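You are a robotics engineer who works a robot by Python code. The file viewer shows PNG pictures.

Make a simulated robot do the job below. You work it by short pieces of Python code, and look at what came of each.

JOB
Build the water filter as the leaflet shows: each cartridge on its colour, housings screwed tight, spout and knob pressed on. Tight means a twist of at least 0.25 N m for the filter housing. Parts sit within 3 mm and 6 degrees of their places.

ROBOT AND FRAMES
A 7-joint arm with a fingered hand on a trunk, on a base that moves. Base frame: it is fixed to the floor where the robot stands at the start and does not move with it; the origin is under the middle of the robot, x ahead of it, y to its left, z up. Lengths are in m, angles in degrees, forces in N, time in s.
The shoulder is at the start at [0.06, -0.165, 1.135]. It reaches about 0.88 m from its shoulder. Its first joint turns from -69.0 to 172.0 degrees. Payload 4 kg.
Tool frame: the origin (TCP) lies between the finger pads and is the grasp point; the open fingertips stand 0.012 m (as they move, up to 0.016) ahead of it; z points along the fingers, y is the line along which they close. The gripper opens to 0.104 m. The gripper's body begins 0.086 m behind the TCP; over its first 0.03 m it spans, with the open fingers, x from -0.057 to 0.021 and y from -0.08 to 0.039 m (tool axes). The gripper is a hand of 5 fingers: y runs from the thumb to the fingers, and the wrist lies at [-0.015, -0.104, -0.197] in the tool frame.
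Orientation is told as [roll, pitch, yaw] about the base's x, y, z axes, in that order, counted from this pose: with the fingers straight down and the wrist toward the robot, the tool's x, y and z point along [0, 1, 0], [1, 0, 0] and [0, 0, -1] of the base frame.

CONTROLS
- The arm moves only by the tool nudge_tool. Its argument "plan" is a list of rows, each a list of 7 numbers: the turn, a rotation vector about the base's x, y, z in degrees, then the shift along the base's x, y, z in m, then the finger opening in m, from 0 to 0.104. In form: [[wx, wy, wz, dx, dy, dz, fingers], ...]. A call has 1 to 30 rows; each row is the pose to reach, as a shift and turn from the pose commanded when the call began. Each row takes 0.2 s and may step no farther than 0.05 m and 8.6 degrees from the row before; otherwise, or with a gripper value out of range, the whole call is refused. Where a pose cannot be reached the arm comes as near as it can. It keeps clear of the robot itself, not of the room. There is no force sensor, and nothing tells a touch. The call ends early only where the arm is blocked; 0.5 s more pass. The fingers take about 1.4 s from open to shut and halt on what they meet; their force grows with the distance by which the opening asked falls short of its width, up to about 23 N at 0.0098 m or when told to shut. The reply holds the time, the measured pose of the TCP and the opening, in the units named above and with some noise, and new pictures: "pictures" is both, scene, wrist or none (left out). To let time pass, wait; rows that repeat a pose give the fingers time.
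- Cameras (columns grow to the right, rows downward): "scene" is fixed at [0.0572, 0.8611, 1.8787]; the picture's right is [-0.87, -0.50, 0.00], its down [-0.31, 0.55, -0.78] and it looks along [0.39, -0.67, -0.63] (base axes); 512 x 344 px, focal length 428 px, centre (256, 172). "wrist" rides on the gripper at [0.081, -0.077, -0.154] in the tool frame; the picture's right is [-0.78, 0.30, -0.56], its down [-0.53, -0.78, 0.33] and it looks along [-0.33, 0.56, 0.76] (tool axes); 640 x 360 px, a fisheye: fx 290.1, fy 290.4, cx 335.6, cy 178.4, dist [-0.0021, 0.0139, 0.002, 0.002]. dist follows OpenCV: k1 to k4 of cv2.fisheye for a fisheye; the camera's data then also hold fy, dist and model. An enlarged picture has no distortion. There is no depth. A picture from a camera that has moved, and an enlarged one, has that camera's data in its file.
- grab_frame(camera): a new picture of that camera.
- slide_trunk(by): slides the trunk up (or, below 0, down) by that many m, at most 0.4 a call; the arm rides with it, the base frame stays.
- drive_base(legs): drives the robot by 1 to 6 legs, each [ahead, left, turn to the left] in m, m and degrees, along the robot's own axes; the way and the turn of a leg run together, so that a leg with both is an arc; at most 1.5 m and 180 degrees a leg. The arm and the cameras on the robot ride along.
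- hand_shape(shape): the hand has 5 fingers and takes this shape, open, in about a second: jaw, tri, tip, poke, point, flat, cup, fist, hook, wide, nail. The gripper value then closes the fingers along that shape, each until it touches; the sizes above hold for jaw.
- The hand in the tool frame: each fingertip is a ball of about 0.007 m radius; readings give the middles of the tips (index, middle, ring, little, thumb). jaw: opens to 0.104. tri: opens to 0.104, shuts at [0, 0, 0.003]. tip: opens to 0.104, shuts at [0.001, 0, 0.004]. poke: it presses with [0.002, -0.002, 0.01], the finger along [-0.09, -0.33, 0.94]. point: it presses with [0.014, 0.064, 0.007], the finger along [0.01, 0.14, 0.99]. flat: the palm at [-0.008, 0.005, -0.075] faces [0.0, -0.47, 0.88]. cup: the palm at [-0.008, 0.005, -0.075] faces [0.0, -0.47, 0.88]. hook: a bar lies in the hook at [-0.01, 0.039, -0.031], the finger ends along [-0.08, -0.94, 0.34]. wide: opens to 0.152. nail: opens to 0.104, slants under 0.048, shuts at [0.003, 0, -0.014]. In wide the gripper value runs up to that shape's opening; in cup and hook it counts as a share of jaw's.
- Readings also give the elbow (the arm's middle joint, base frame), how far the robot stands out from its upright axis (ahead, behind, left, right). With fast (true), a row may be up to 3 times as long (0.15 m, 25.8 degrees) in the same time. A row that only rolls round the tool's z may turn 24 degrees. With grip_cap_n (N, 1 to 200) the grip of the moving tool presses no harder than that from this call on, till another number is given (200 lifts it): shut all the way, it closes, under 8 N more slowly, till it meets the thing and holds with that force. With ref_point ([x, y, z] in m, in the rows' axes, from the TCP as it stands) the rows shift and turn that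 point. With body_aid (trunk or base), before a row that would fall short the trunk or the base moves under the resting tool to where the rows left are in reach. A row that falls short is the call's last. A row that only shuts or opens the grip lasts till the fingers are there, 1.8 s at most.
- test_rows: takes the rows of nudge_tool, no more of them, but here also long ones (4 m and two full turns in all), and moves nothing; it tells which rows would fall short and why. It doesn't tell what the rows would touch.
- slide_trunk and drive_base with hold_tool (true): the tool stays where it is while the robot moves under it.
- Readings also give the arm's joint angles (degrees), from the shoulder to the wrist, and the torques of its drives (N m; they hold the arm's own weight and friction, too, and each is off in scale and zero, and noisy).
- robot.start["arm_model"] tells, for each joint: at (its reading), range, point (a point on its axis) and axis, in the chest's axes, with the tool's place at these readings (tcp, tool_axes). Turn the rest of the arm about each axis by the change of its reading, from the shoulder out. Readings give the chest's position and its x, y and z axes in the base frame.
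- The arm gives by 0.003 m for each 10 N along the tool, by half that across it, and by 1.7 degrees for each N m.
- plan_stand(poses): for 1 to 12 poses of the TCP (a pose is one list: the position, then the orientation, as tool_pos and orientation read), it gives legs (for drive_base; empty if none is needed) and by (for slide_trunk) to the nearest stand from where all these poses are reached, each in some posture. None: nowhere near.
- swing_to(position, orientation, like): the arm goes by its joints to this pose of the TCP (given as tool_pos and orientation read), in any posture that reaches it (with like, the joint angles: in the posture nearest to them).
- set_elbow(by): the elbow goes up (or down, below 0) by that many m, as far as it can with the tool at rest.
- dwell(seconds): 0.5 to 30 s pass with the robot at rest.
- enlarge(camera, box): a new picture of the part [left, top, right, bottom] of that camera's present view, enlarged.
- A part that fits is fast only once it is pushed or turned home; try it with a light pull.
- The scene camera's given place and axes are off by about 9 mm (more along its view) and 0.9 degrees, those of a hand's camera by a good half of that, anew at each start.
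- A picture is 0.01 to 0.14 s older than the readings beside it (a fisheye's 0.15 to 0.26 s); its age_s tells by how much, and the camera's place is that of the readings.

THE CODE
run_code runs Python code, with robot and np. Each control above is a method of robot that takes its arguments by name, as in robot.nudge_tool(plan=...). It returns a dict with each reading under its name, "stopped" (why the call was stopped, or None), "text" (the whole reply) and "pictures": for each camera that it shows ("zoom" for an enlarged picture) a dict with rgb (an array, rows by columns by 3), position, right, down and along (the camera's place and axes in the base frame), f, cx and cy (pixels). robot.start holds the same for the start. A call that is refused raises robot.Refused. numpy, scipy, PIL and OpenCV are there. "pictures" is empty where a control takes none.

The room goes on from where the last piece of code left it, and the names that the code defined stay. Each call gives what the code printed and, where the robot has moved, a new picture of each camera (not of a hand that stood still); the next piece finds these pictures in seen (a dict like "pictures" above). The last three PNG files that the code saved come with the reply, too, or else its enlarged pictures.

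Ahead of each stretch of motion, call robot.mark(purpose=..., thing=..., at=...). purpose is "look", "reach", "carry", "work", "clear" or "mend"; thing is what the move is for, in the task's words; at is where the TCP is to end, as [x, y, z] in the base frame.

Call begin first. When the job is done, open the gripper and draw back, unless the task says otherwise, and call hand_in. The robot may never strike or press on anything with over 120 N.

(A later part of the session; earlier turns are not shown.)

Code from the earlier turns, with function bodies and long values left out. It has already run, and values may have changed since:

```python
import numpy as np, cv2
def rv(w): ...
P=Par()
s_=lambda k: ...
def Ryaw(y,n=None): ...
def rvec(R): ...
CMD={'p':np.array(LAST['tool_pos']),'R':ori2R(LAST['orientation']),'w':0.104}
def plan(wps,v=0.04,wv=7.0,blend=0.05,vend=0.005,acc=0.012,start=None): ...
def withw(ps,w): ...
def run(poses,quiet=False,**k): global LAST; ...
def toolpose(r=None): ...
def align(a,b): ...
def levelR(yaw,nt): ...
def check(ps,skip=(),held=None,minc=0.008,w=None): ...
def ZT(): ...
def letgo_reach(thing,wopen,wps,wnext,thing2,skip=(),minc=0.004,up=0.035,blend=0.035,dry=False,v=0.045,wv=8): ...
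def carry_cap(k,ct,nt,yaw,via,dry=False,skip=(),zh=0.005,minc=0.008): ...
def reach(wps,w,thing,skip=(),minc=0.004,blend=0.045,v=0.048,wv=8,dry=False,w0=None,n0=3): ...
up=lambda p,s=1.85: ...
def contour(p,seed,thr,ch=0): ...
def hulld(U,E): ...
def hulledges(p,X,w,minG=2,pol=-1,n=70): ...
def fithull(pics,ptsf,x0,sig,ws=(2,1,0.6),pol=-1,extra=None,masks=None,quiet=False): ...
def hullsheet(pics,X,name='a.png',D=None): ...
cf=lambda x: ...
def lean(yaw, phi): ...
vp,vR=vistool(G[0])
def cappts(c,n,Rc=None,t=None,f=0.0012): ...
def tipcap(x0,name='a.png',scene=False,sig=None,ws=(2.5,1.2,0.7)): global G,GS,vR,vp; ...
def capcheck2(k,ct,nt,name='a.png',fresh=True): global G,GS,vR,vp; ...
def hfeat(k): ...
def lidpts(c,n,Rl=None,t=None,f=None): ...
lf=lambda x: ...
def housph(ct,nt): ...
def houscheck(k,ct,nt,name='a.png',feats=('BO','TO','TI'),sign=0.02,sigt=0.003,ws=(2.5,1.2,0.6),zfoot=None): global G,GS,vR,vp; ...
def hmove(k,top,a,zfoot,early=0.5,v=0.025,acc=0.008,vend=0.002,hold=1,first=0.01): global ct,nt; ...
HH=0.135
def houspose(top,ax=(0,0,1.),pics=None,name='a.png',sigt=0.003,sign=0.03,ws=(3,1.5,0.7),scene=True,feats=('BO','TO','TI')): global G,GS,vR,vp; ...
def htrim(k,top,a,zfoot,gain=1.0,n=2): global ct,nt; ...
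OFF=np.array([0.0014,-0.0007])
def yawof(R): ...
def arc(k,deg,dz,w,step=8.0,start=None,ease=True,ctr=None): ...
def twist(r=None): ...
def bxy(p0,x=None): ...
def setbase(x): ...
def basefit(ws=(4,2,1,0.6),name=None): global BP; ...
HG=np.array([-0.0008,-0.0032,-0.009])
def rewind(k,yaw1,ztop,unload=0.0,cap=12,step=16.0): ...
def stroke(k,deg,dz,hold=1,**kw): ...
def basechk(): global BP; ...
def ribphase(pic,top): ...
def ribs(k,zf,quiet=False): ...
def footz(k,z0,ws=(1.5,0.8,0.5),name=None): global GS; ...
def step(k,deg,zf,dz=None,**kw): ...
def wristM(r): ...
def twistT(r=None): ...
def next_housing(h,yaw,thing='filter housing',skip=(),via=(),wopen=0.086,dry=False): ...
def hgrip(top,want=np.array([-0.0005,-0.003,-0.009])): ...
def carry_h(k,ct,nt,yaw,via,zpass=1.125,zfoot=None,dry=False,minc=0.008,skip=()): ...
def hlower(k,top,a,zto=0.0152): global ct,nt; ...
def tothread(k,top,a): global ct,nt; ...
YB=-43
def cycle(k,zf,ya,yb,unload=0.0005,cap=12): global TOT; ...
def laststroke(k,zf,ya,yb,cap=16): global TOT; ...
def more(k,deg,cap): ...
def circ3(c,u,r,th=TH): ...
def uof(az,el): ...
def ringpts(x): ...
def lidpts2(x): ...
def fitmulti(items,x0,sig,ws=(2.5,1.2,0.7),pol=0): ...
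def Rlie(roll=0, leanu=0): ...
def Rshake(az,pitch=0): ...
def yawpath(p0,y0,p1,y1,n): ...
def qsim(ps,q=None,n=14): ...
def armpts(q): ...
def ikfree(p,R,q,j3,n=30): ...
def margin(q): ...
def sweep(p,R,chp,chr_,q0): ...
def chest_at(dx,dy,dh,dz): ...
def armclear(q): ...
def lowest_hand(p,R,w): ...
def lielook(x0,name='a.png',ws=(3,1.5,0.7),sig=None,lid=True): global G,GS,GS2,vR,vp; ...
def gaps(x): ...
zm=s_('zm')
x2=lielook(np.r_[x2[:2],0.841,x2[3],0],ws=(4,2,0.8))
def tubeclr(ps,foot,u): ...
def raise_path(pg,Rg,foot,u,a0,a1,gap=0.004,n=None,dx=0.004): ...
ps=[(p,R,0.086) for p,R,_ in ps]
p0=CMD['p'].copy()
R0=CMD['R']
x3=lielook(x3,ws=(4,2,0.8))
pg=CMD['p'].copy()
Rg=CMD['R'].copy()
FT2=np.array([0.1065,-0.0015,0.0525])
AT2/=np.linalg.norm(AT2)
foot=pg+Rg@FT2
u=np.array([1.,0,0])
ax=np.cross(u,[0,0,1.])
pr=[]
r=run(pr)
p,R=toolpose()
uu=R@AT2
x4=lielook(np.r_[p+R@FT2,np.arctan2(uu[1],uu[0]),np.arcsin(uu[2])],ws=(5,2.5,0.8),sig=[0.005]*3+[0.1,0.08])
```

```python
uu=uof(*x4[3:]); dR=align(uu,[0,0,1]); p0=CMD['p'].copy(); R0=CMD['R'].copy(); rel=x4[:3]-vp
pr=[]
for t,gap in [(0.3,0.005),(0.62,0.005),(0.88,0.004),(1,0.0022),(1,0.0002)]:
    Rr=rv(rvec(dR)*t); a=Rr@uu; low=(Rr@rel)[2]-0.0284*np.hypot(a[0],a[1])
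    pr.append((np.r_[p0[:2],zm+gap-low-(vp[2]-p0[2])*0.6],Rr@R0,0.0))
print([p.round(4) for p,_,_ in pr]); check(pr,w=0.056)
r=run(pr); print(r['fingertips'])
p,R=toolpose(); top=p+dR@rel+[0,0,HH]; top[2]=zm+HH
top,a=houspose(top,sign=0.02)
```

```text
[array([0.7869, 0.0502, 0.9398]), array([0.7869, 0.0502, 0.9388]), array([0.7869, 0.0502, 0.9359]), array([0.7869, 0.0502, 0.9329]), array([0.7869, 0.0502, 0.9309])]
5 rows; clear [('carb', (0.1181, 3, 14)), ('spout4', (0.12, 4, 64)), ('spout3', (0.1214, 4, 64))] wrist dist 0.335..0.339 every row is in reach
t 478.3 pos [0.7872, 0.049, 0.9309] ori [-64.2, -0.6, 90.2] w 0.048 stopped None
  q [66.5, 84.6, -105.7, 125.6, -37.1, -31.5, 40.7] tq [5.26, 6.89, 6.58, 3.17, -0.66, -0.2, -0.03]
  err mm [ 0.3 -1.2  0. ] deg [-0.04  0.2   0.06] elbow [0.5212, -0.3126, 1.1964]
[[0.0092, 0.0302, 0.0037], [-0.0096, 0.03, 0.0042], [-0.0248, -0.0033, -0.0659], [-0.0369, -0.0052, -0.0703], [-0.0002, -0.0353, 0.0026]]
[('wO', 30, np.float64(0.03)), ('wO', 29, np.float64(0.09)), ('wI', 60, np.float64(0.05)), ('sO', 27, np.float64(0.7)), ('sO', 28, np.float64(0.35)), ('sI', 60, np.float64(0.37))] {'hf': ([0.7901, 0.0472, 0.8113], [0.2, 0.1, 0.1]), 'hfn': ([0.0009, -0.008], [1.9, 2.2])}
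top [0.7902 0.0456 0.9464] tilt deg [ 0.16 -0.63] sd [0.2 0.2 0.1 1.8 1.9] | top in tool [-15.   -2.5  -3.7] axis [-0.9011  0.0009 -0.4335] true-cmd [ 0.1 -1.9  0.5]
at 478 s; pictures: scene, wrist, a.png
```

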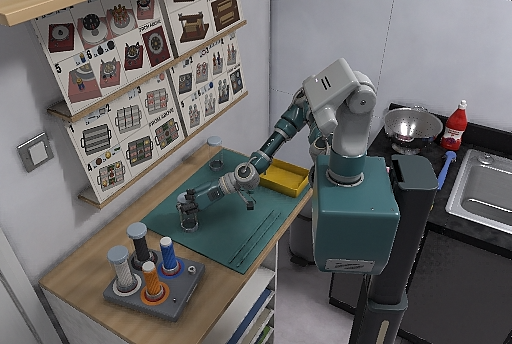

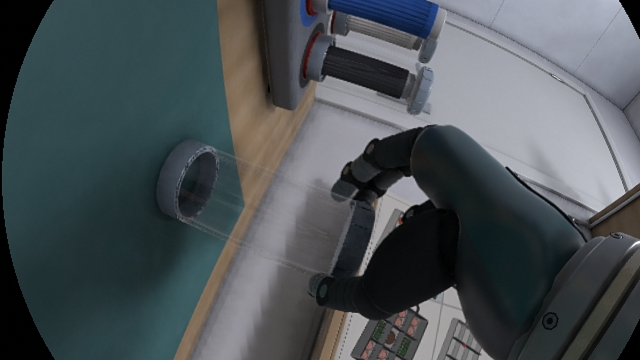

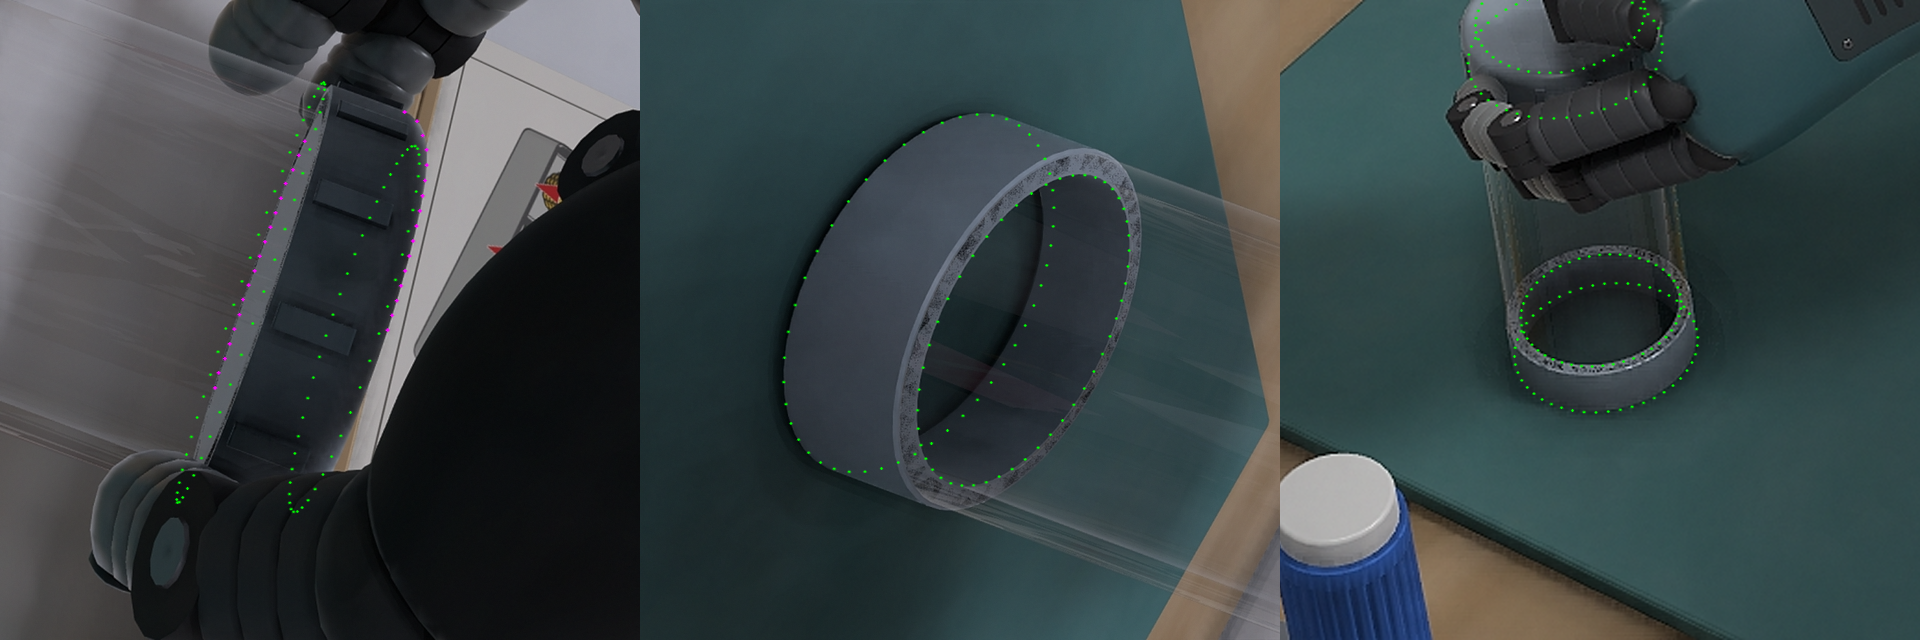

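```python
P['h2'][:2]=[0.7902,0.0466]; topw=np.r_[P['h2'][:2],zm+HH]
Rg=Ryaw(90); pg=topw-Rg@HG-np.r_[0.0006,-0.0012,0]
ps=withw(plan([(np.r_[0.787,0.0505,0.953],lean(90,-35)),(pg,Rg)],blend=0.02,v=0.02,wv=8,acc=0.008,vend=0.003),0.086)
print(pg,[t[:2] for t in tubeclr(ps,topw-[0,0,HH],np.array([0,0,1.]))])
Q=qsim(ps); print(Q.round()); check(ps)
```

```text
[0.7888 0.051  0.9385] [(np.float64(0.0074), np.int64(21)), (np.float64(0.0071), np.int64(21)), (np.float64(0.0071), np.int64(21)), (np.float64(0.0082), np.int64(21)), (np.float64(0.009), np.int64(21)), (np.float64(0.0086), np.int64(21)), (np.float64(0.0072), np.int64(21)), (np.float64(0.006), np.int64(21)), (np.float64(0.0053), np.int64(21)), (np.float64(0.005), np.int64(21)), (np.float64(0.0049), np.int64(21))]
[[  67.   86. -103.  126.  -29.  -27.   36.    0.]
 [  69.   87. -100.  126.   -8.  -23.   22.    0.]
 [  74.   88.  -99.  125.   25.  -21.   -3.    0.]
 [  77.   87.  -97.  122.   55.  -24.  -24.    0.]
 [  79.   86.  -95.  119.   76.  -29.  -38.    0.]
 [  79.   83.  -93.  114.   90.  -35.  -46.    0.]
 [  79.   81.  -91.  108.  101.  -42.  -51.    0.]
 [  78.   78.  -89.  103.  108.  -48.  -53.    0.]
 [  77.   76.  -87.   99.  112.  -52.  -55.    0.]
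 [  76.   75.  -86.   97.  114.  -55.  -55.    0.]
 [  75.   74.  -85.   95.  115.  -56.  -55.    0.]]
11 rows; clear [('ledge', (0.0942, 10, 62)), ('Hk', (0.1065, 10, 14)), ('carb', (0.1084, 0, 14))] wrist dist 0.337..0.474 every row is in reach
at 478 s; pictures: scene, wrist
```

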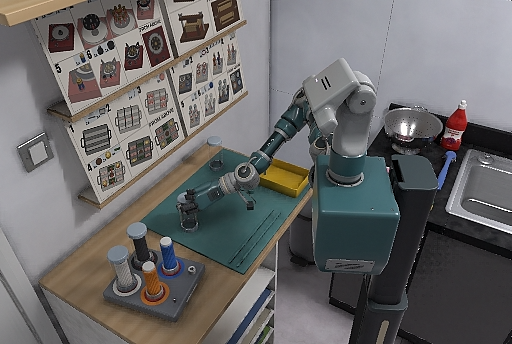

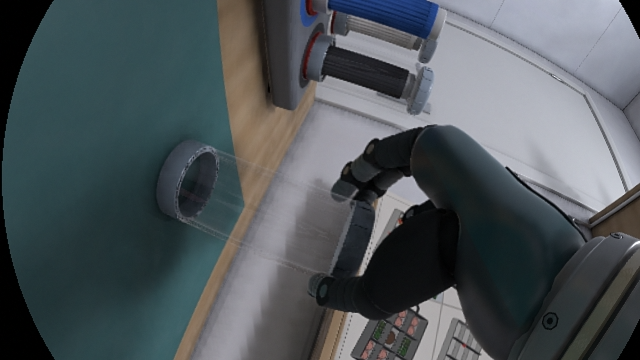

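```python
run([(CMD['p'],CMD['R'],0.086)],quiet=True,grip_cap_n=12)
robot.mark(purpose='reach',thing='filter housing',at=list(map(float,pg)))
r=run(ps); print(r['fingertips'])
top,a=houspose(topw,sign=0.003)
```

```text
t 482.5 pos [0.7893, 0.0498, 0.9377] ori [0.0, 0.0, 90.1] w 0.088 stopped None
  q [87.1, 73.4, -100.6, 95.7, 118.5, -52.1, -56.4] tq [8.74, 0.31, 8.11, 0.59, 0.7, 0.38, 0.0]
  err mm [ 0.5 -1.2 -0.8] deg [0.  0.  0.1] elbow [0.5765, -0.2661, 1.212]
[[0.0097, 0.0502, 0.0041], [-0.0084, 0.0504, 0.0037], [-0.0242, -0.0073, -0.0555], [-0.0359, -0.0089, -0.0624], [0.0006, -0.0522, 0.0034]]
[('wO', 30, 0.14), ('wO', 28, 0.06), ('wI', 60, 0.04), ('sO', 28, np.float64(0.29)), ('sO', 28, np.float64(0.14)), ('sI', 59, np.float64(0.15))] {'hf': ([0.7908, 0.0472, 0.8116], [0.1, 0.1, 0.1]), 'hfn': ([0.0044, 0.0013], [3.1, 3.1])}
top [0.7926 0.048  0.9468] tilt deg [0.86 0.42] sd [0.1 0.1 0.1 1.1 1.1] | top in tool [-2.1 -2.3 -7.7] axis [-0.0166  0.0067 -0.9998] true-cmd [ 1.7 -0.7  0.6]
at 483 s; pictures: scene, wrist, a.png
```

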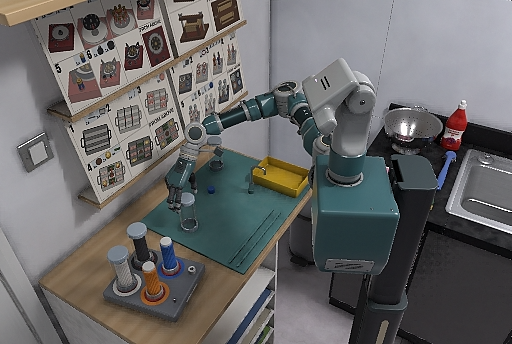

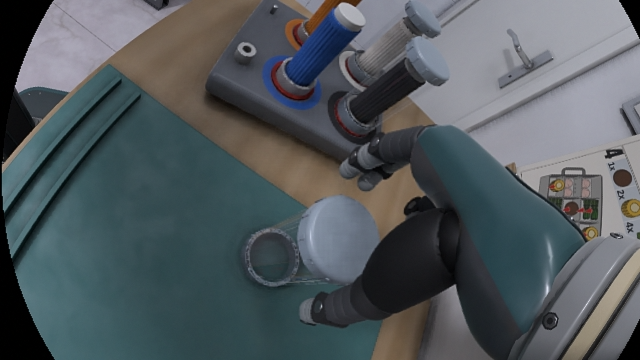

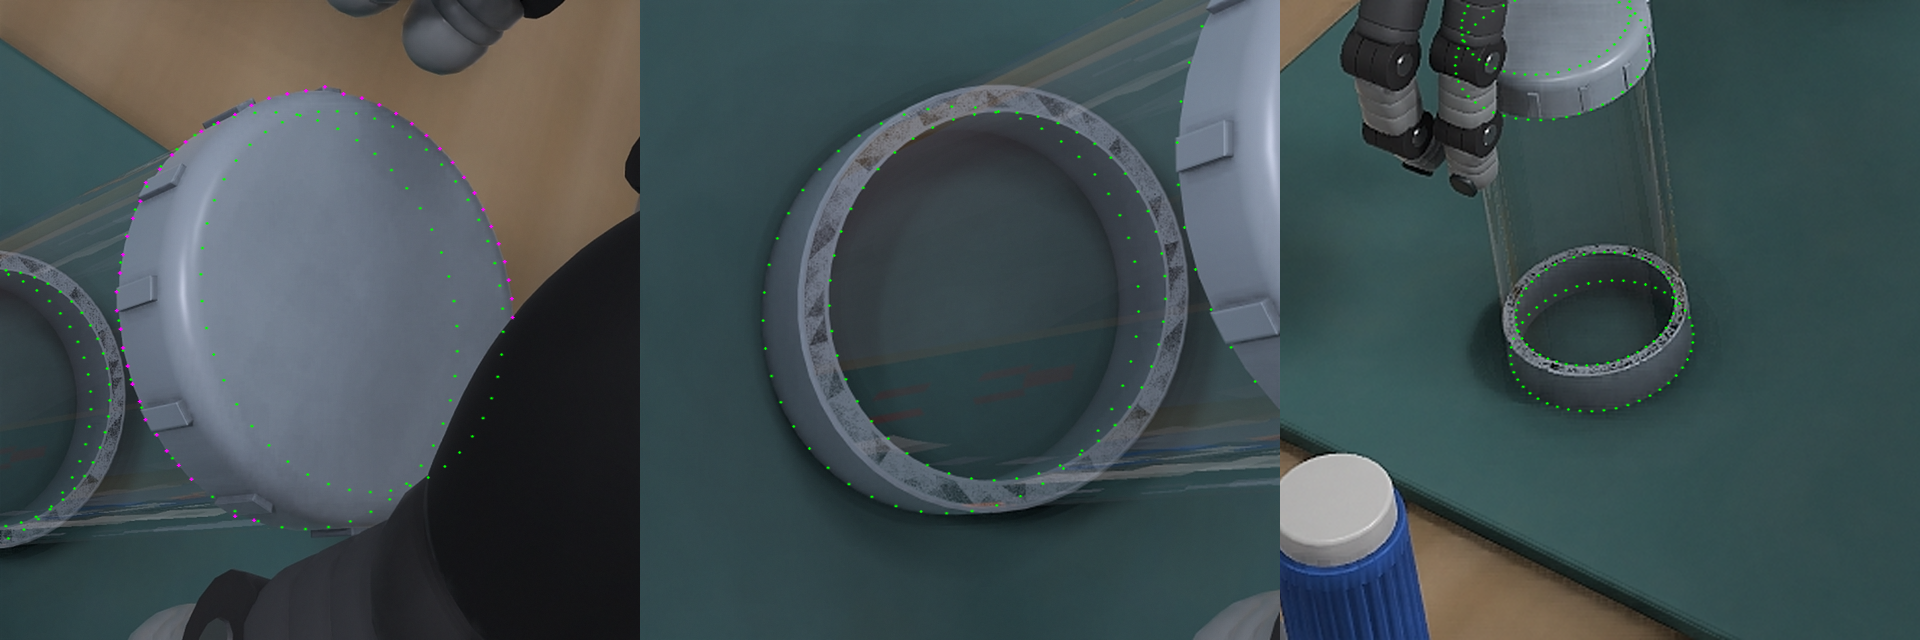

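```python
r=hgrip(top)
top,a=houspose(top,sign=0.02); ct=vR.T@(top-vp); nt=vR.T@a
print(YB if 'YB' in globals() else None)
```

```text
trim mm [ 1.6022  0.7216 -1.3359]
t 485.4 pos [0.7917, 0.0502, 0.9363] ori [0.0, 0.1, 90.0] w 0.0497 stopped None
  q [87.0, 73.1, -100.5, 95.3, 118.6, -52.1, -56.5] tq [9.51, 0.28, 7.8, 0.37, 0.68, 0.37, 0.0]
  err mm [ 1.3 -1.5 -0.9] deg [-0.1  0.   0. ] elbow [0.5746, -0.2665, 1.213]
[[0.0087, 0.0284, 0.0045], [-0.0092, 0.0293, 0.0036], [-0.0249, -0.0073, -0.0592], [-0.0361, -0.0077, -0.0643], [0.0004, -0.0359, 0.0022]]
[('wO', 29, 0.16), ('wO', 26, 0.06), ('wI', 60, 0.06), ('sO', 28, np.float64(0.32)), ('sO', 26, np.float64(0.21)), ('sI', 60, np.float64(0.32))] {'hf': ([0.7904, 0.0473, 0.812], [0.1, 0.1, 0.1]), 'hfn': ([0.0001, -0.0013], [3.1, 3.2])}
top [0.791  0.048  0.9471] tilt deg [0.28 0.35] sd [0.1 0.2 0.1 1.2 1.4] | top in tool [-0.3 -2.1 -8.5] axis [-0.0028  0.0042 -1.    ] true-cmd [ 0.2 -1.7  1.4]
-43
at 485 s; pictures: scene, wrist, a.png
```

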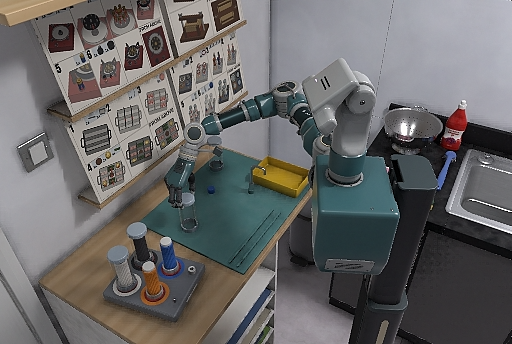

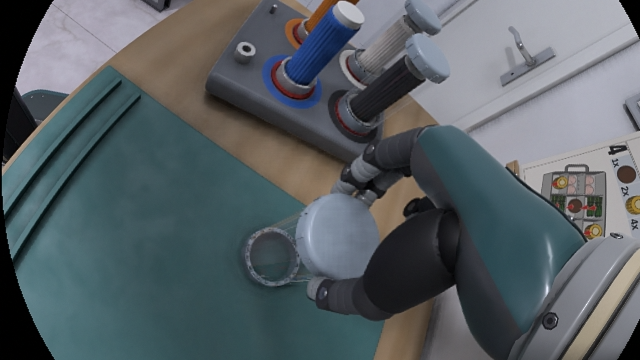

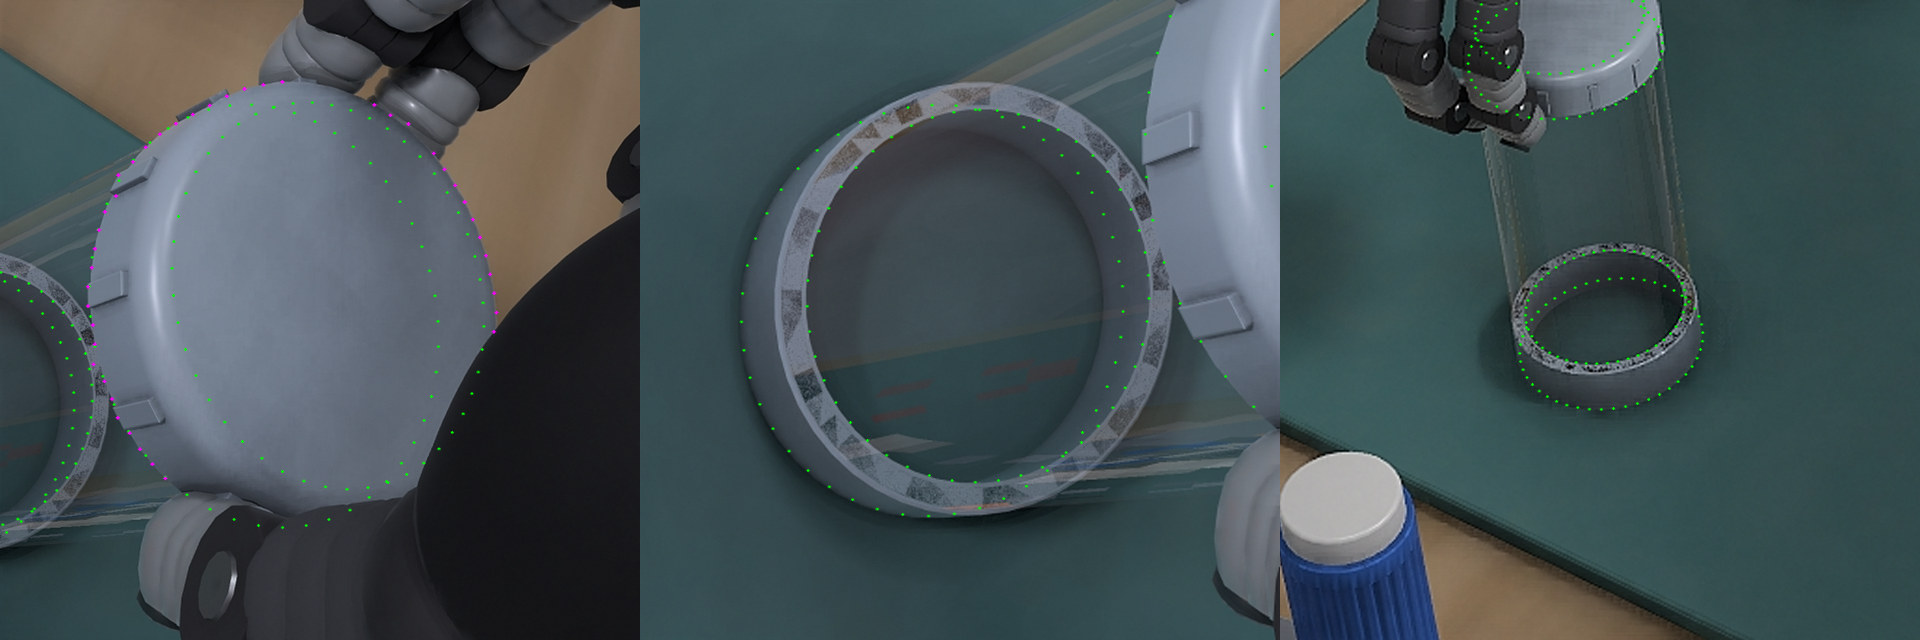

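```python
def carry_over(k,ct,nt,yaw,via,zfoot=0.977,dry=False,minc=0.008,skip=(),blend=0.03,zpass=None):
    Rp=levelR(yaw,nt); pa=np.r_[P['S'+k],zfoot+HH]-Rp@ct-np.r_[OFF,0.0003]
    wps=list(via)+([(np.r_[pa[:2],zpass],Rp)] if zpass else [])+[(pa,Rp)]
    ps=withw(plan(wps,blend=blend,v=0.04,wv=7.5,acc=0.008,vend=0.003),0.0)
    Q=qsim(ps); print(Q.min(0).round(),Q.max(0).round()); check(ps,held=housph(ct,nt),skip=list(skip),w=0.056,minc=minc)
    if dry: return ps
    robot.mark(purpose='carry',thing='filter housing',at=list(map(float,np.r_[pa[:2],0.98])))
    return run(ps)
p0=CMD['p'].copy()
via=[(p0+[0,0,0.05],CMD['R']),(np.r_[0.755,0.135,1.112],Ryaw(122))]
ps=carry_over('b',ct,nt,144,via,dry=True,blend=[0.03,0.06])
print([p.round(3) for p,_,_ in ps[-9:]])
```

```text
[ 86.  40. -97.  83. 118. -93. -70.   0.] [ 92.  74. -75.  96. 125. -54. -53.   0.]
15 rows; clear [('carb', (0.0054, 14, 74)), ('Hk', (0.0341, 11, 82)), ('caro', (0.0525, 14, 79))] wrist dist 0.471..0.523 every row is in reach
Traceback (most recent call last):
  File "code202", line 11, in <module>
    ps=carry_over('b',ct,nt,144,via,dry=True,blend=[0.03,0.06])
  File "code202", line 5, in carry_over
    Q=qsim(ps); print(Q.min(0).round(),Q.max(0).round()); check(ps,held=housph(ct,nt),skip=list(skip),w=0.056,minc=minc)
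                                                          ~~~~~^^^^^^^^^^^^^^^^^^^^^^^^^^^^^^^^^^^^^^^^^^^^^^^^^^^^^^^^^
  File "code44", line 7, in check
    assert wc[0][1][0]>minc,'too close'; assert txt.startswith('every row is in reach'),'reach'
           ^^^^^^^^^^^^^^^^
AssertionError: too close
at 485 s; pictures: scene, wrist
```

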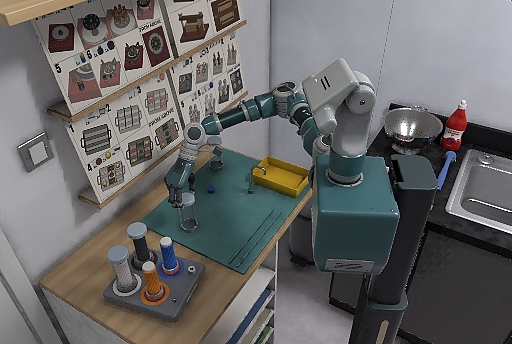

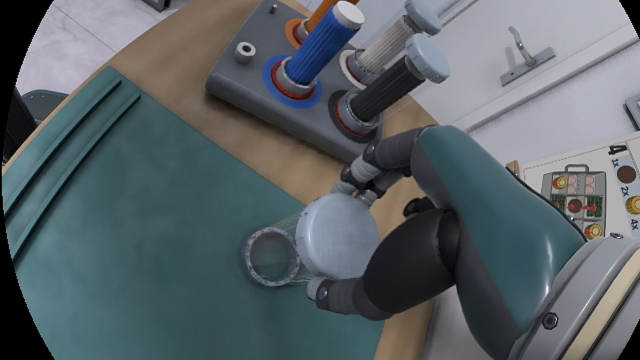

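```python
via=[(p0+[0,0,0.05],CMD['R']),(np.r_[0.755,0.135,1.118],Ryaw(122))]
r=carry_over('b',ct,nt,144,via,blend=[0.03,0.06],minc=0.004); print(r['fingertips'])
top,a=houscheck('b',ct,nt,ws=(4,2,0.7),sign=0.04)
```

```text
[ 86.  40. -97.  83. 118. -93. -70.   0.] [ 93.  74. -75.  96. 125. -54. -53.   0.]
15 rows; clear [('carb', (0.0054, 14, 74)), ('Hk', (0.0342, 11, 82)), ('caro', (0.0525, 14, 79))] wrist dist 0.471..0.523 every row is in reach
t 488.9 pos [0.7145, 0.239, 1.1037] ori [0.0, -0.3, 143.8] w 0.0481 stopped None
  q [99.0, 40.0, -89.7, 82.8, 131.9, -87.0, -74.7] tq [13.48, -2.26, 8.25, -1.13, 1.21, 0.19, -0.06]
  err mm [ 1.  -1.5  0.5] deg [-0.1   0.14 -0.2 ] elbow [0.6665, -0.0979, 1.2623]
[[0.0087, 0.0284, 0.0045], [-0.0091, 0.0286, 0.0034], [-0.0246, -0.005, -0.0647], [-0.0369, -0.0057, -0.0701], [0.0004, -0.0359, 0.0022]]
{'v167': (10, 0.04)}
v167 [ 0.001  -0.0002 -0.0005 -0.0009 -0.0033  0.0011] [0.0006 0.0006 0.0004 0.0016 0.0016 0.0006]
[('wO', 28, 0.11), ('wO', 30, 0.1), ('wI', 58, 0.04), ('sO', 28, np.float64(0.24)), ('sO', 30, np.float64(0.19)), ('sI', 57, np.float64(0.27))] {'hf': ([0.7165, 0.2373, 0.9777], [0.1, 0.1, 0.1]), 'hfn': ([0.003, 0.0013], [3.2, 2.9])}
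top [0.7175 0.2378 1.1128] tilt deg [0.46 0.24] sd [0.2 0.1 0.1 1.4 1.2] | top in tool [-0.2 -2.9 -9.4] axis [-0.0107 -0.0019 -0.9999] true-cmd [ 1.5 -1.1  0.3]
FOOT offset mm [-0.38 -1.51] TOP offset [ 0.7  -0.95] foot above base mm 135.74
at 489 s; pictures: scene, wrist, a.png
```

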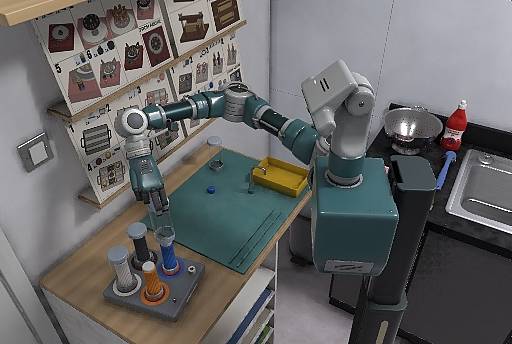

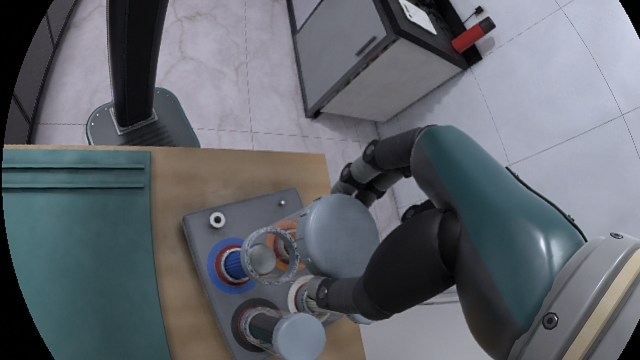

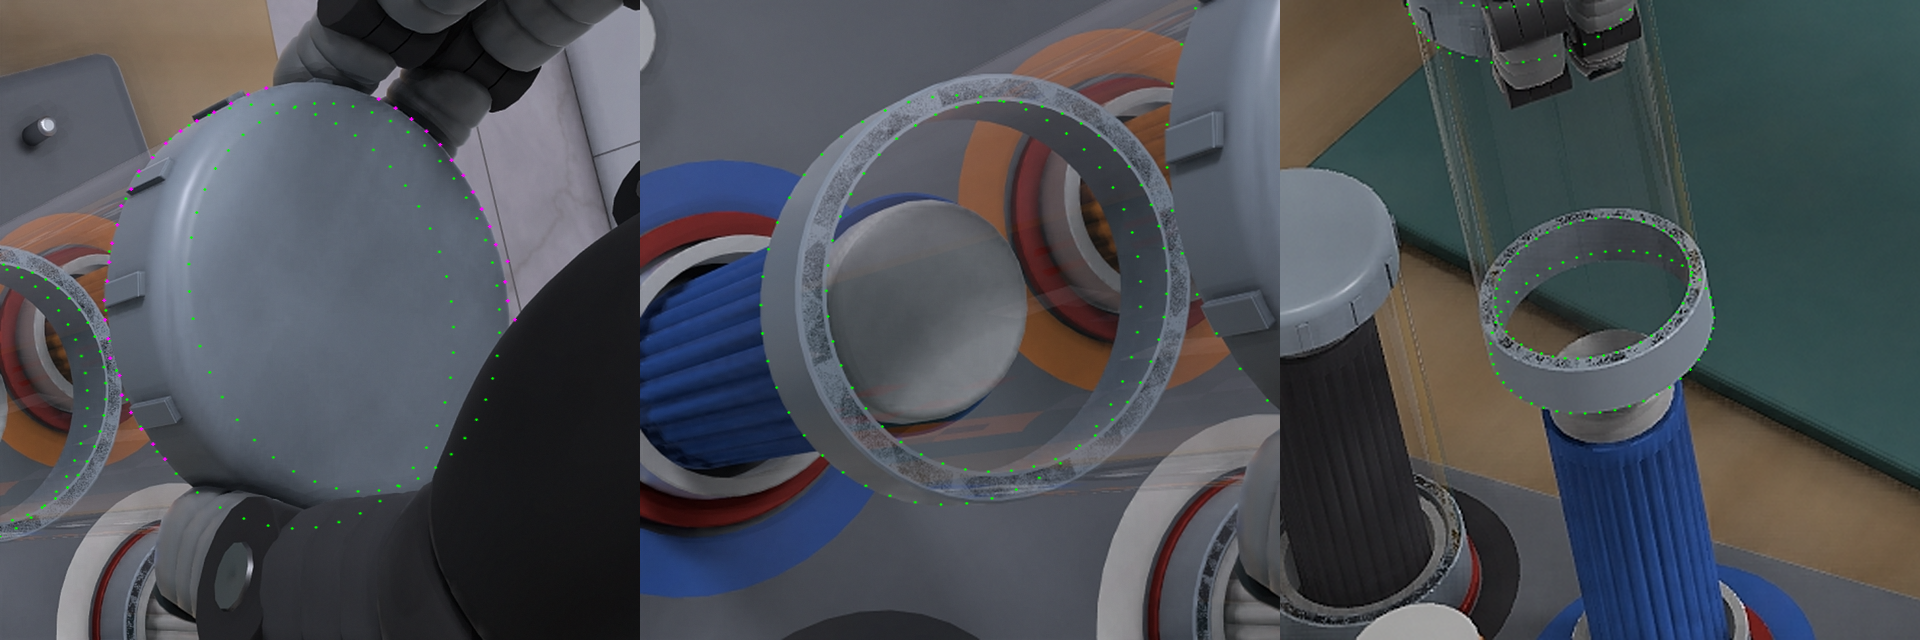

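```python
r=hmove('b',top,a,s_('zb')+0.022,first=0.012,v=0.022); print(r['fingertips'])
top,a=houscheck('b',ct,nt)
```

```text
t 491.7 pos [0.7154, 0.2405, 0.989] ori [-0.6, -0.3, 143.8] w 0.048 stopped None
  q [88.6, 40.8, -93.4, 84.7, 125.9, -77.0, -81.0] tq [13.69, -0.91, 8.01, 0.25, 1.18, 0.17, -0.01]
  err mm [ 2.5 -1.  -0.4] deg [ 0.15  0.25 -0.2 ] elbow [0.6691, -0.0997, 1.2135]
[[0.0087, 0.0284, 0.0045], [-0.0091, 0.0286, 0.0034], [-0.0246, -0.005, -0.0647], [-0.0369, -0.0057, -0.0701], [0.0004, -0.0359, 0.0022]]
{'v168': (5, 0.054)}
v168 [ 0.0007 -0.0002 -0.0005 -0.0016 -0.0026  0.0008] [0.0007 0.0006 0.0004 0.0022 0.0021 0.0012]
[('wO', 27, 0.09), ('wO', 18, 0.36), ('wI', 43, 0.04), ('sO', 28, np.float64(0.07)), ('sO', 15, np.float64(0.16)), ('sI', 36, np.float64(0.09))] {'hf': ([0.7158, 0.2395, 0.8639], [0.1, 0.1, 0.1]), 'hfn': ([0.0061, 0.0008], [3.4, 3.2])}
top [0.7165 0.2395 0.9989] tilt deg [0.27 0.  ] sd [0.2 0.1 0.1 1.4 1.2] | top in tool [-0.3 -2.8 -9.4] axis [-0.0113 -0.     -0.9999] true-cmd [ 1.3 -0.5  0.1]
FOOT offset mm [-0.91  0.69] TOP offset [-0.27  0.7 ] foot above base mm 21.86
at 492 s; pictures: scene, wrist, a.png
```

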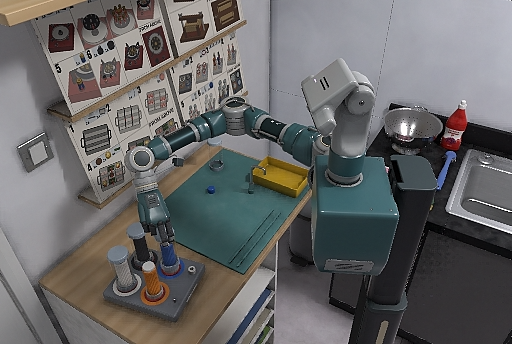

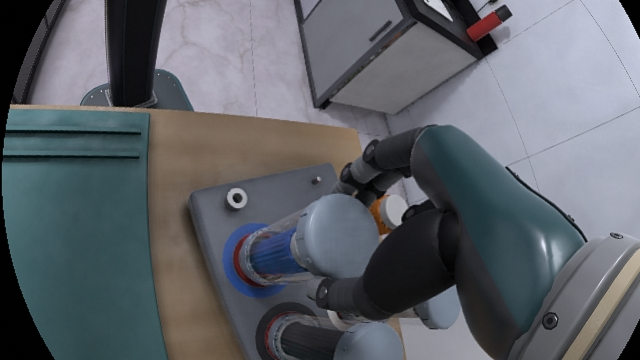

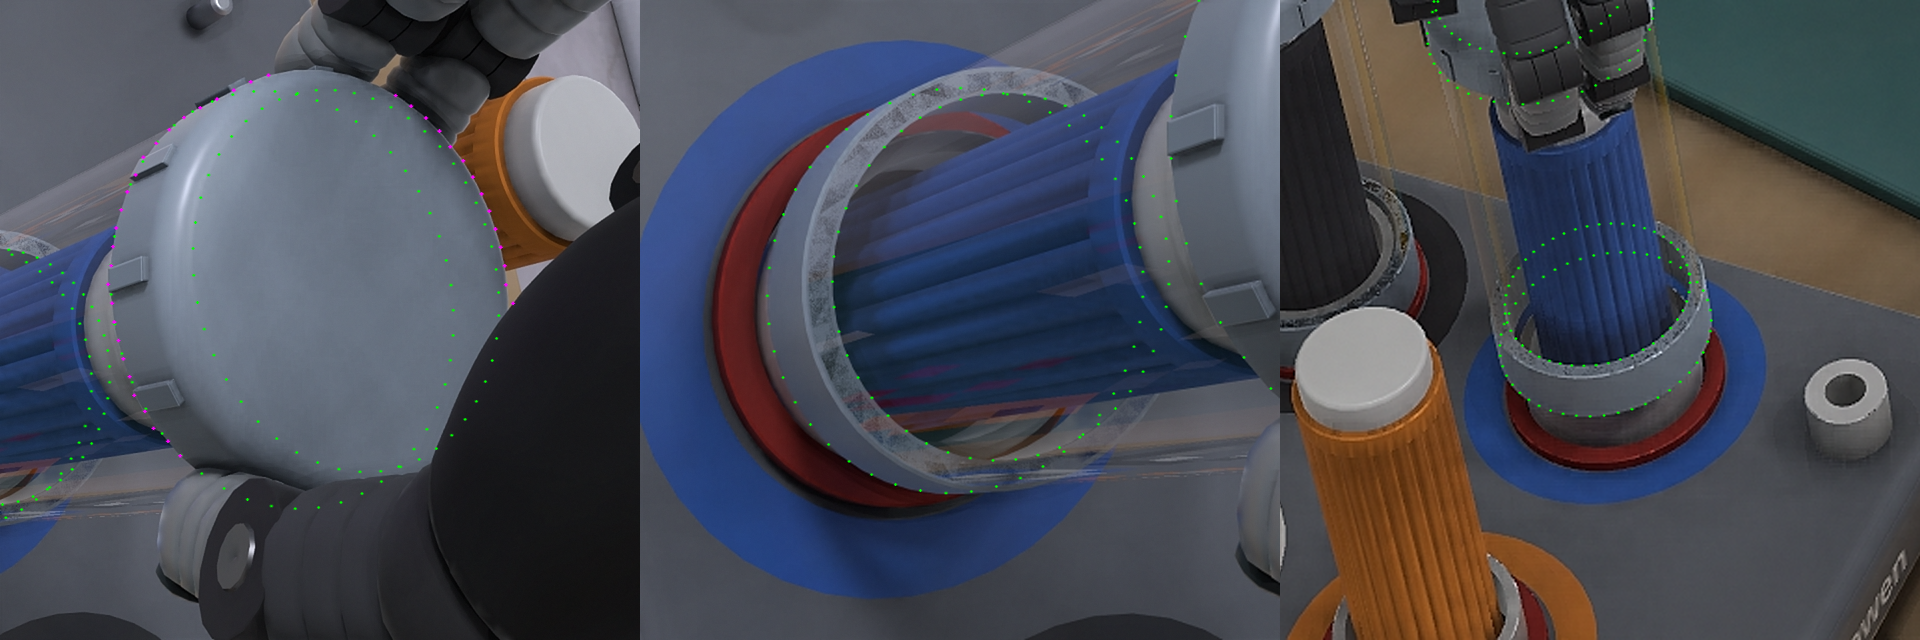

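```python
r=htrim('b',top,a,s_('zb')+0.0195); print(r['fingertips'])
top,a=houscheck('b',ct,nt)
```

```text
t 492.4 pos [0.7136, 0.2418, 0.9862] ori [-0.7, 0.2, 143.9] w 0.0482 stopped None
  q [88.5, 40.8, -93.5, 85.0, 125.3, -76.6, -81.0] tq [13.93, 0.47, 7.79, 0.3, 1.09, 0.24, 0.0]
  err mm [ 0.4  1.  -0.8] deg [-0.06  0.05 -0.1 ] elbow [0.6699, -0.0993, 1.2147]
[[0.0087, 0.0284, 0.0045], [-0.0091, 0.0286, 0.0034], [-0.0246, -0.0042, -0.0662], [-0.037, -0.0055, -0.0706], [-0.0006, -0.0357, 0.0033]]
{'v169': (5, 0.084)}
v169 [-0.0003 -0.0004  0.0008  0.0003  0.0041 -0.0007] [0.0007 0.0007 0.0005 0.0023 0.0021 0.0013]
[('wO', 23, 0.05), ('wO', 18, 0.16), ('wI', 43, 0.03), ('sO', 28, np.float64(0.1)), ('sO', 13, np.float64(0.53)), ('sI', 40, np.float64(0.26))] {'hf': ([0.7161, 0.2397, 0.862], [0.1, 0.1, 0.1]), 'hfn': ([0.0002, 0.0026], [3.3, 3.2])}
top [0.7161 0.2398 0.997 ] tilt deg [-0.01  0.01] sd [0.2 0.1 0.1 1.3 1.2] | top in tool [-0.5 -3.  -9.9] axis [-0.0108 -0.0015 -0.9999] true-cmd [0.3 0.4 0.1]
FOOT offset mm [-0.62  0.94] TOP offset [-0.64  0.96] foot above base mm 19.97
at 492 s; pictures: scene, wrist, a.png
```

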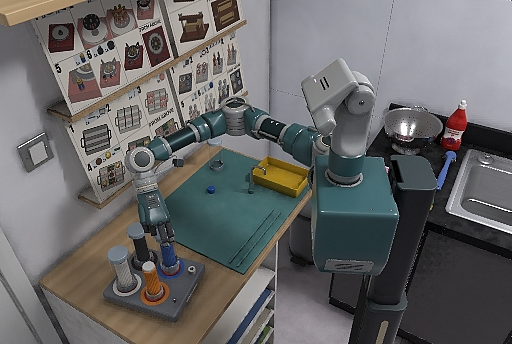

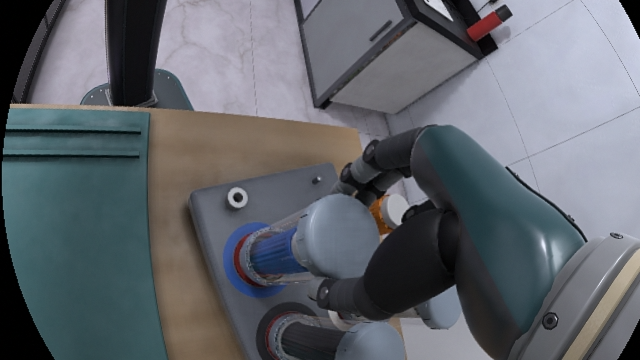

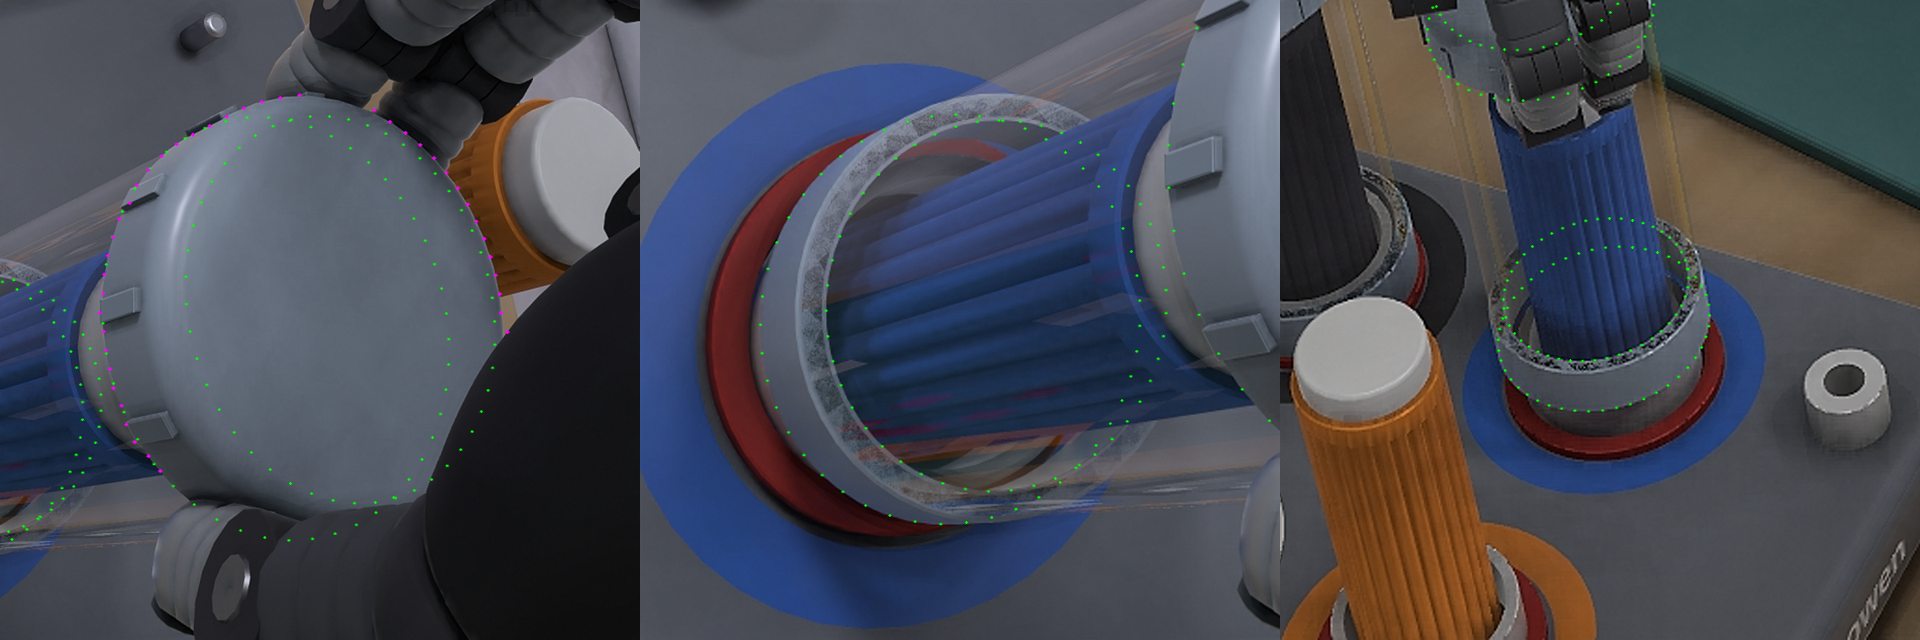

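```python
r=hlower('b',top,a)
top,a=houscheck('b',ct,nt)
```

```text
t 493.5 pos [0.7151, 0.2388, 0.9842] ori [-0.8, 0.2, 143.8] w 0.0481 stopped None
  q [88.2, 41.0, -93.4, 84.9, 125.1, -76.6, -81.2] tq [11.34, -1.36, 6.34, 0.16, 0.5, 0.15, -0.08]
  err mm [ 1.3 -1.1  1.9] deg [ 0.02 -0.01 -0.2 ] elbow [0.6671, -0.1011, 1.2127]
[[0.0088, 0.0278, 0.0039], [-0.0091, 0.0286, 0.0034], [-0.0246, -0.0042, -0.0662], [-0.037, -0.0055, -0.0706], [-0.0006, -0.0377, 0.0027]]
{'v170': (5, 0.051)}
v170 [ 0.0006 -0.0005 -0.0002 -0.0012 -0.0009  0.001 ] [0.0006 0.0006 0.0004 0.0022 0.002  0.0012]
[('wO', 30, 0.04), ('wO', 19, 0.33), ('wI', 41, 0.03), ('sO', 28, np.float64(0.08)), ('sO', 12, np.float64(0.58)), ('sI', 39, np.float64(0.22))] {'hf': ([0.7181, 0.2375, 0.8598], [0.1, 0.1, 0.2]), 'hfn': ([-0.0034, 0.0008], [3.3, 3.2])}
top [0.7178 0.2378 0.9948] tilt deg [-0.12  0.14] sd [0.2 0.2 0.1 1.3 1.2] | top in tool [-0.7 -3.  -9.8] axis [-0.0148 -0.0017 -0.9999] true-cmd [ 1.3 -0.9  2.7]
FOOT offset mm [ 1.34 -1.35] TOP offset [ 1.04 -1.02] foot above base mm 17.76
at 494 s; pictures: scene, wrist, a.png
```

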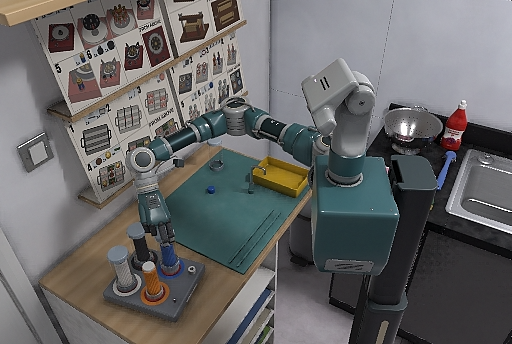

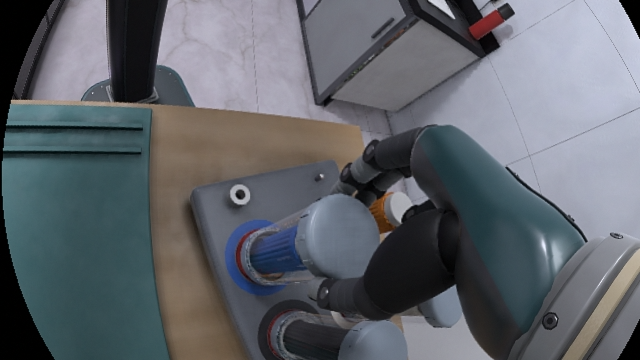

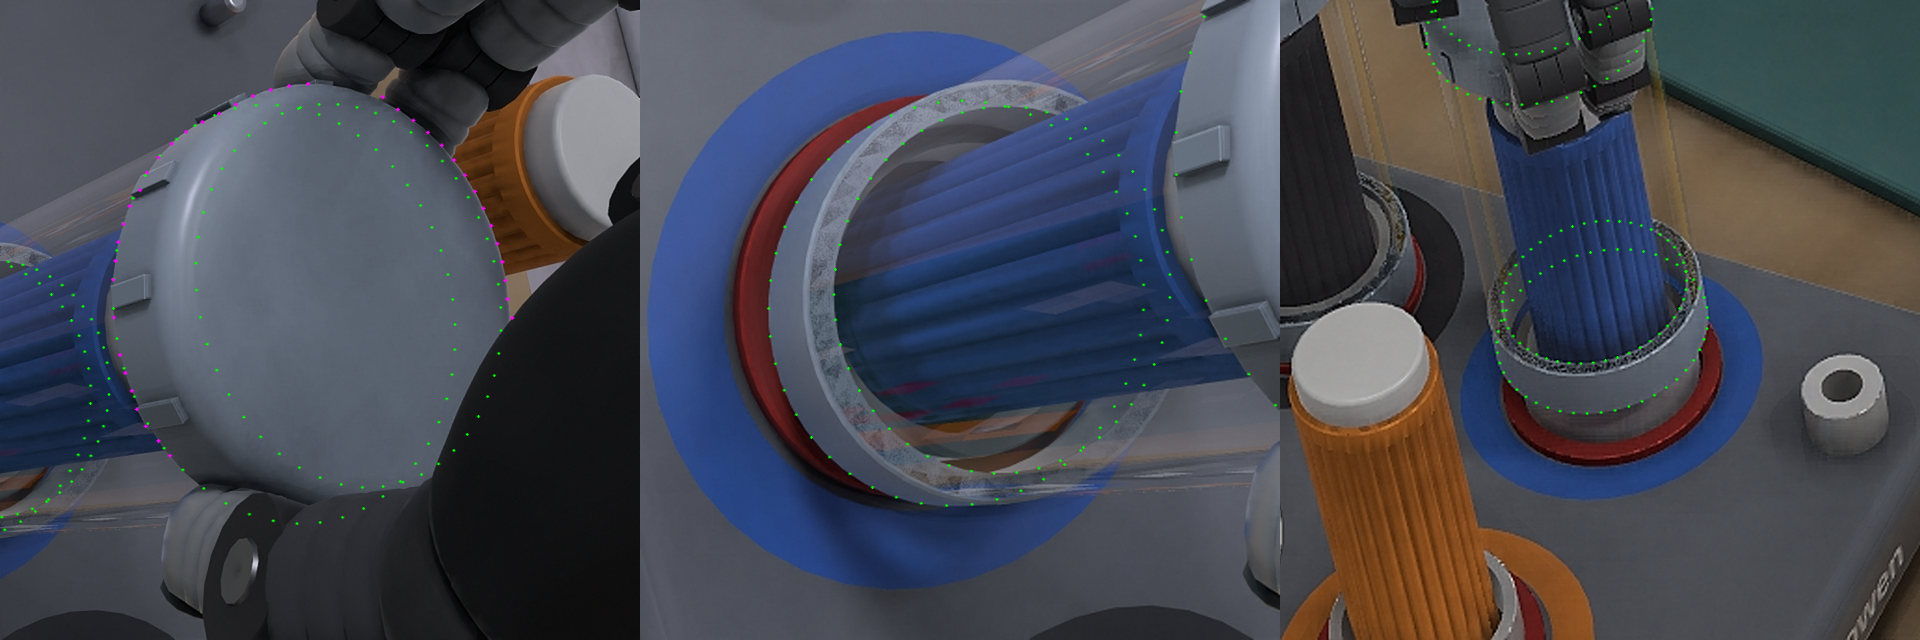

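```python
p0=CMD['p'].copy(); R0=CMD['R']; d=np.r_[P['Sb']-(top-a*HH)[:2],0]; ct=vR.T@(top-vp); nt=vR.T@a
r=run([(p0+d*0.2+[0,0,0.0019],R0,0),(p0+d*0.6+[0,0,0.0019],R0,0),(p0+d*0.95+[0,0,0.0018],R0,0),(p0+d*0.95+[0,0,0.001],R0,0)]); print(r['fingertips'])
top,a=houscheck('b',ct,nt)
```

```text
t 494.6 pos [0.7137, 0.2399, 0.9842] ori [-0.8, 0.4, 143.9] w 0.0481 stopped None
  q [88.2, 40.9, -93.4, 85.3, 124.8, -76.4, -80.7] tq [12.05, -0.7, 6.47, 1.3, 0.98, 0.22, 0.01]
  err mm [ 1.2 -1.3  0.9] deg [-0.1  -0.17 -0.1 ] elbow [0.6664, -0.1027, 1.2098]
[[0.0088, 0.0278, 0.0039], [-0.0091, 0.0286, 0.0034], [-0.0246, -0.0042, -0.0662], [-0.037, -0.0055, -0.0706], [-0.0004, -0.0372, 0.0026]]
{'v171': (6, 0.049)}
v171 [ 0.0004 -0.0009 -0.0001 -0.0013  0.0002  0.0014] [0.0006 0.0006 0.0004 0.002  0.002  0.0009]
[('wO', 30, 0.09), ('wO', 20, 0.2), ('wI', 42, 0.04), ('sO', 28, np.float64(0.1)), ('sO', 12, np.float64(0.49)), ('sI', 39, np.float64(0.11))] {'hf': ([0.7179, 0.2375, 0.8599], [0.1, 0.1, 0.1]), 'hfn': ([-0.0036, 0.0061], [3.4, 3.1])}
top [0.7171 0.2387 0.995 ] tilt deg [-0.37  0.51] sd [0.2 0.2 0.1 1.3 1.2] | top in tool [-0.5 -3.1 -9.9] axis [-0.0162  0.0029 -0.9999] true-cmd [ 1.9 -1.1  1.8]
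FOOT offset mm [ 1.2  -1.35] TOP offset [ 0.33 -0.14] foot above base mm 17.96
at 495 s; pictures: scene, wrist, a.png
```

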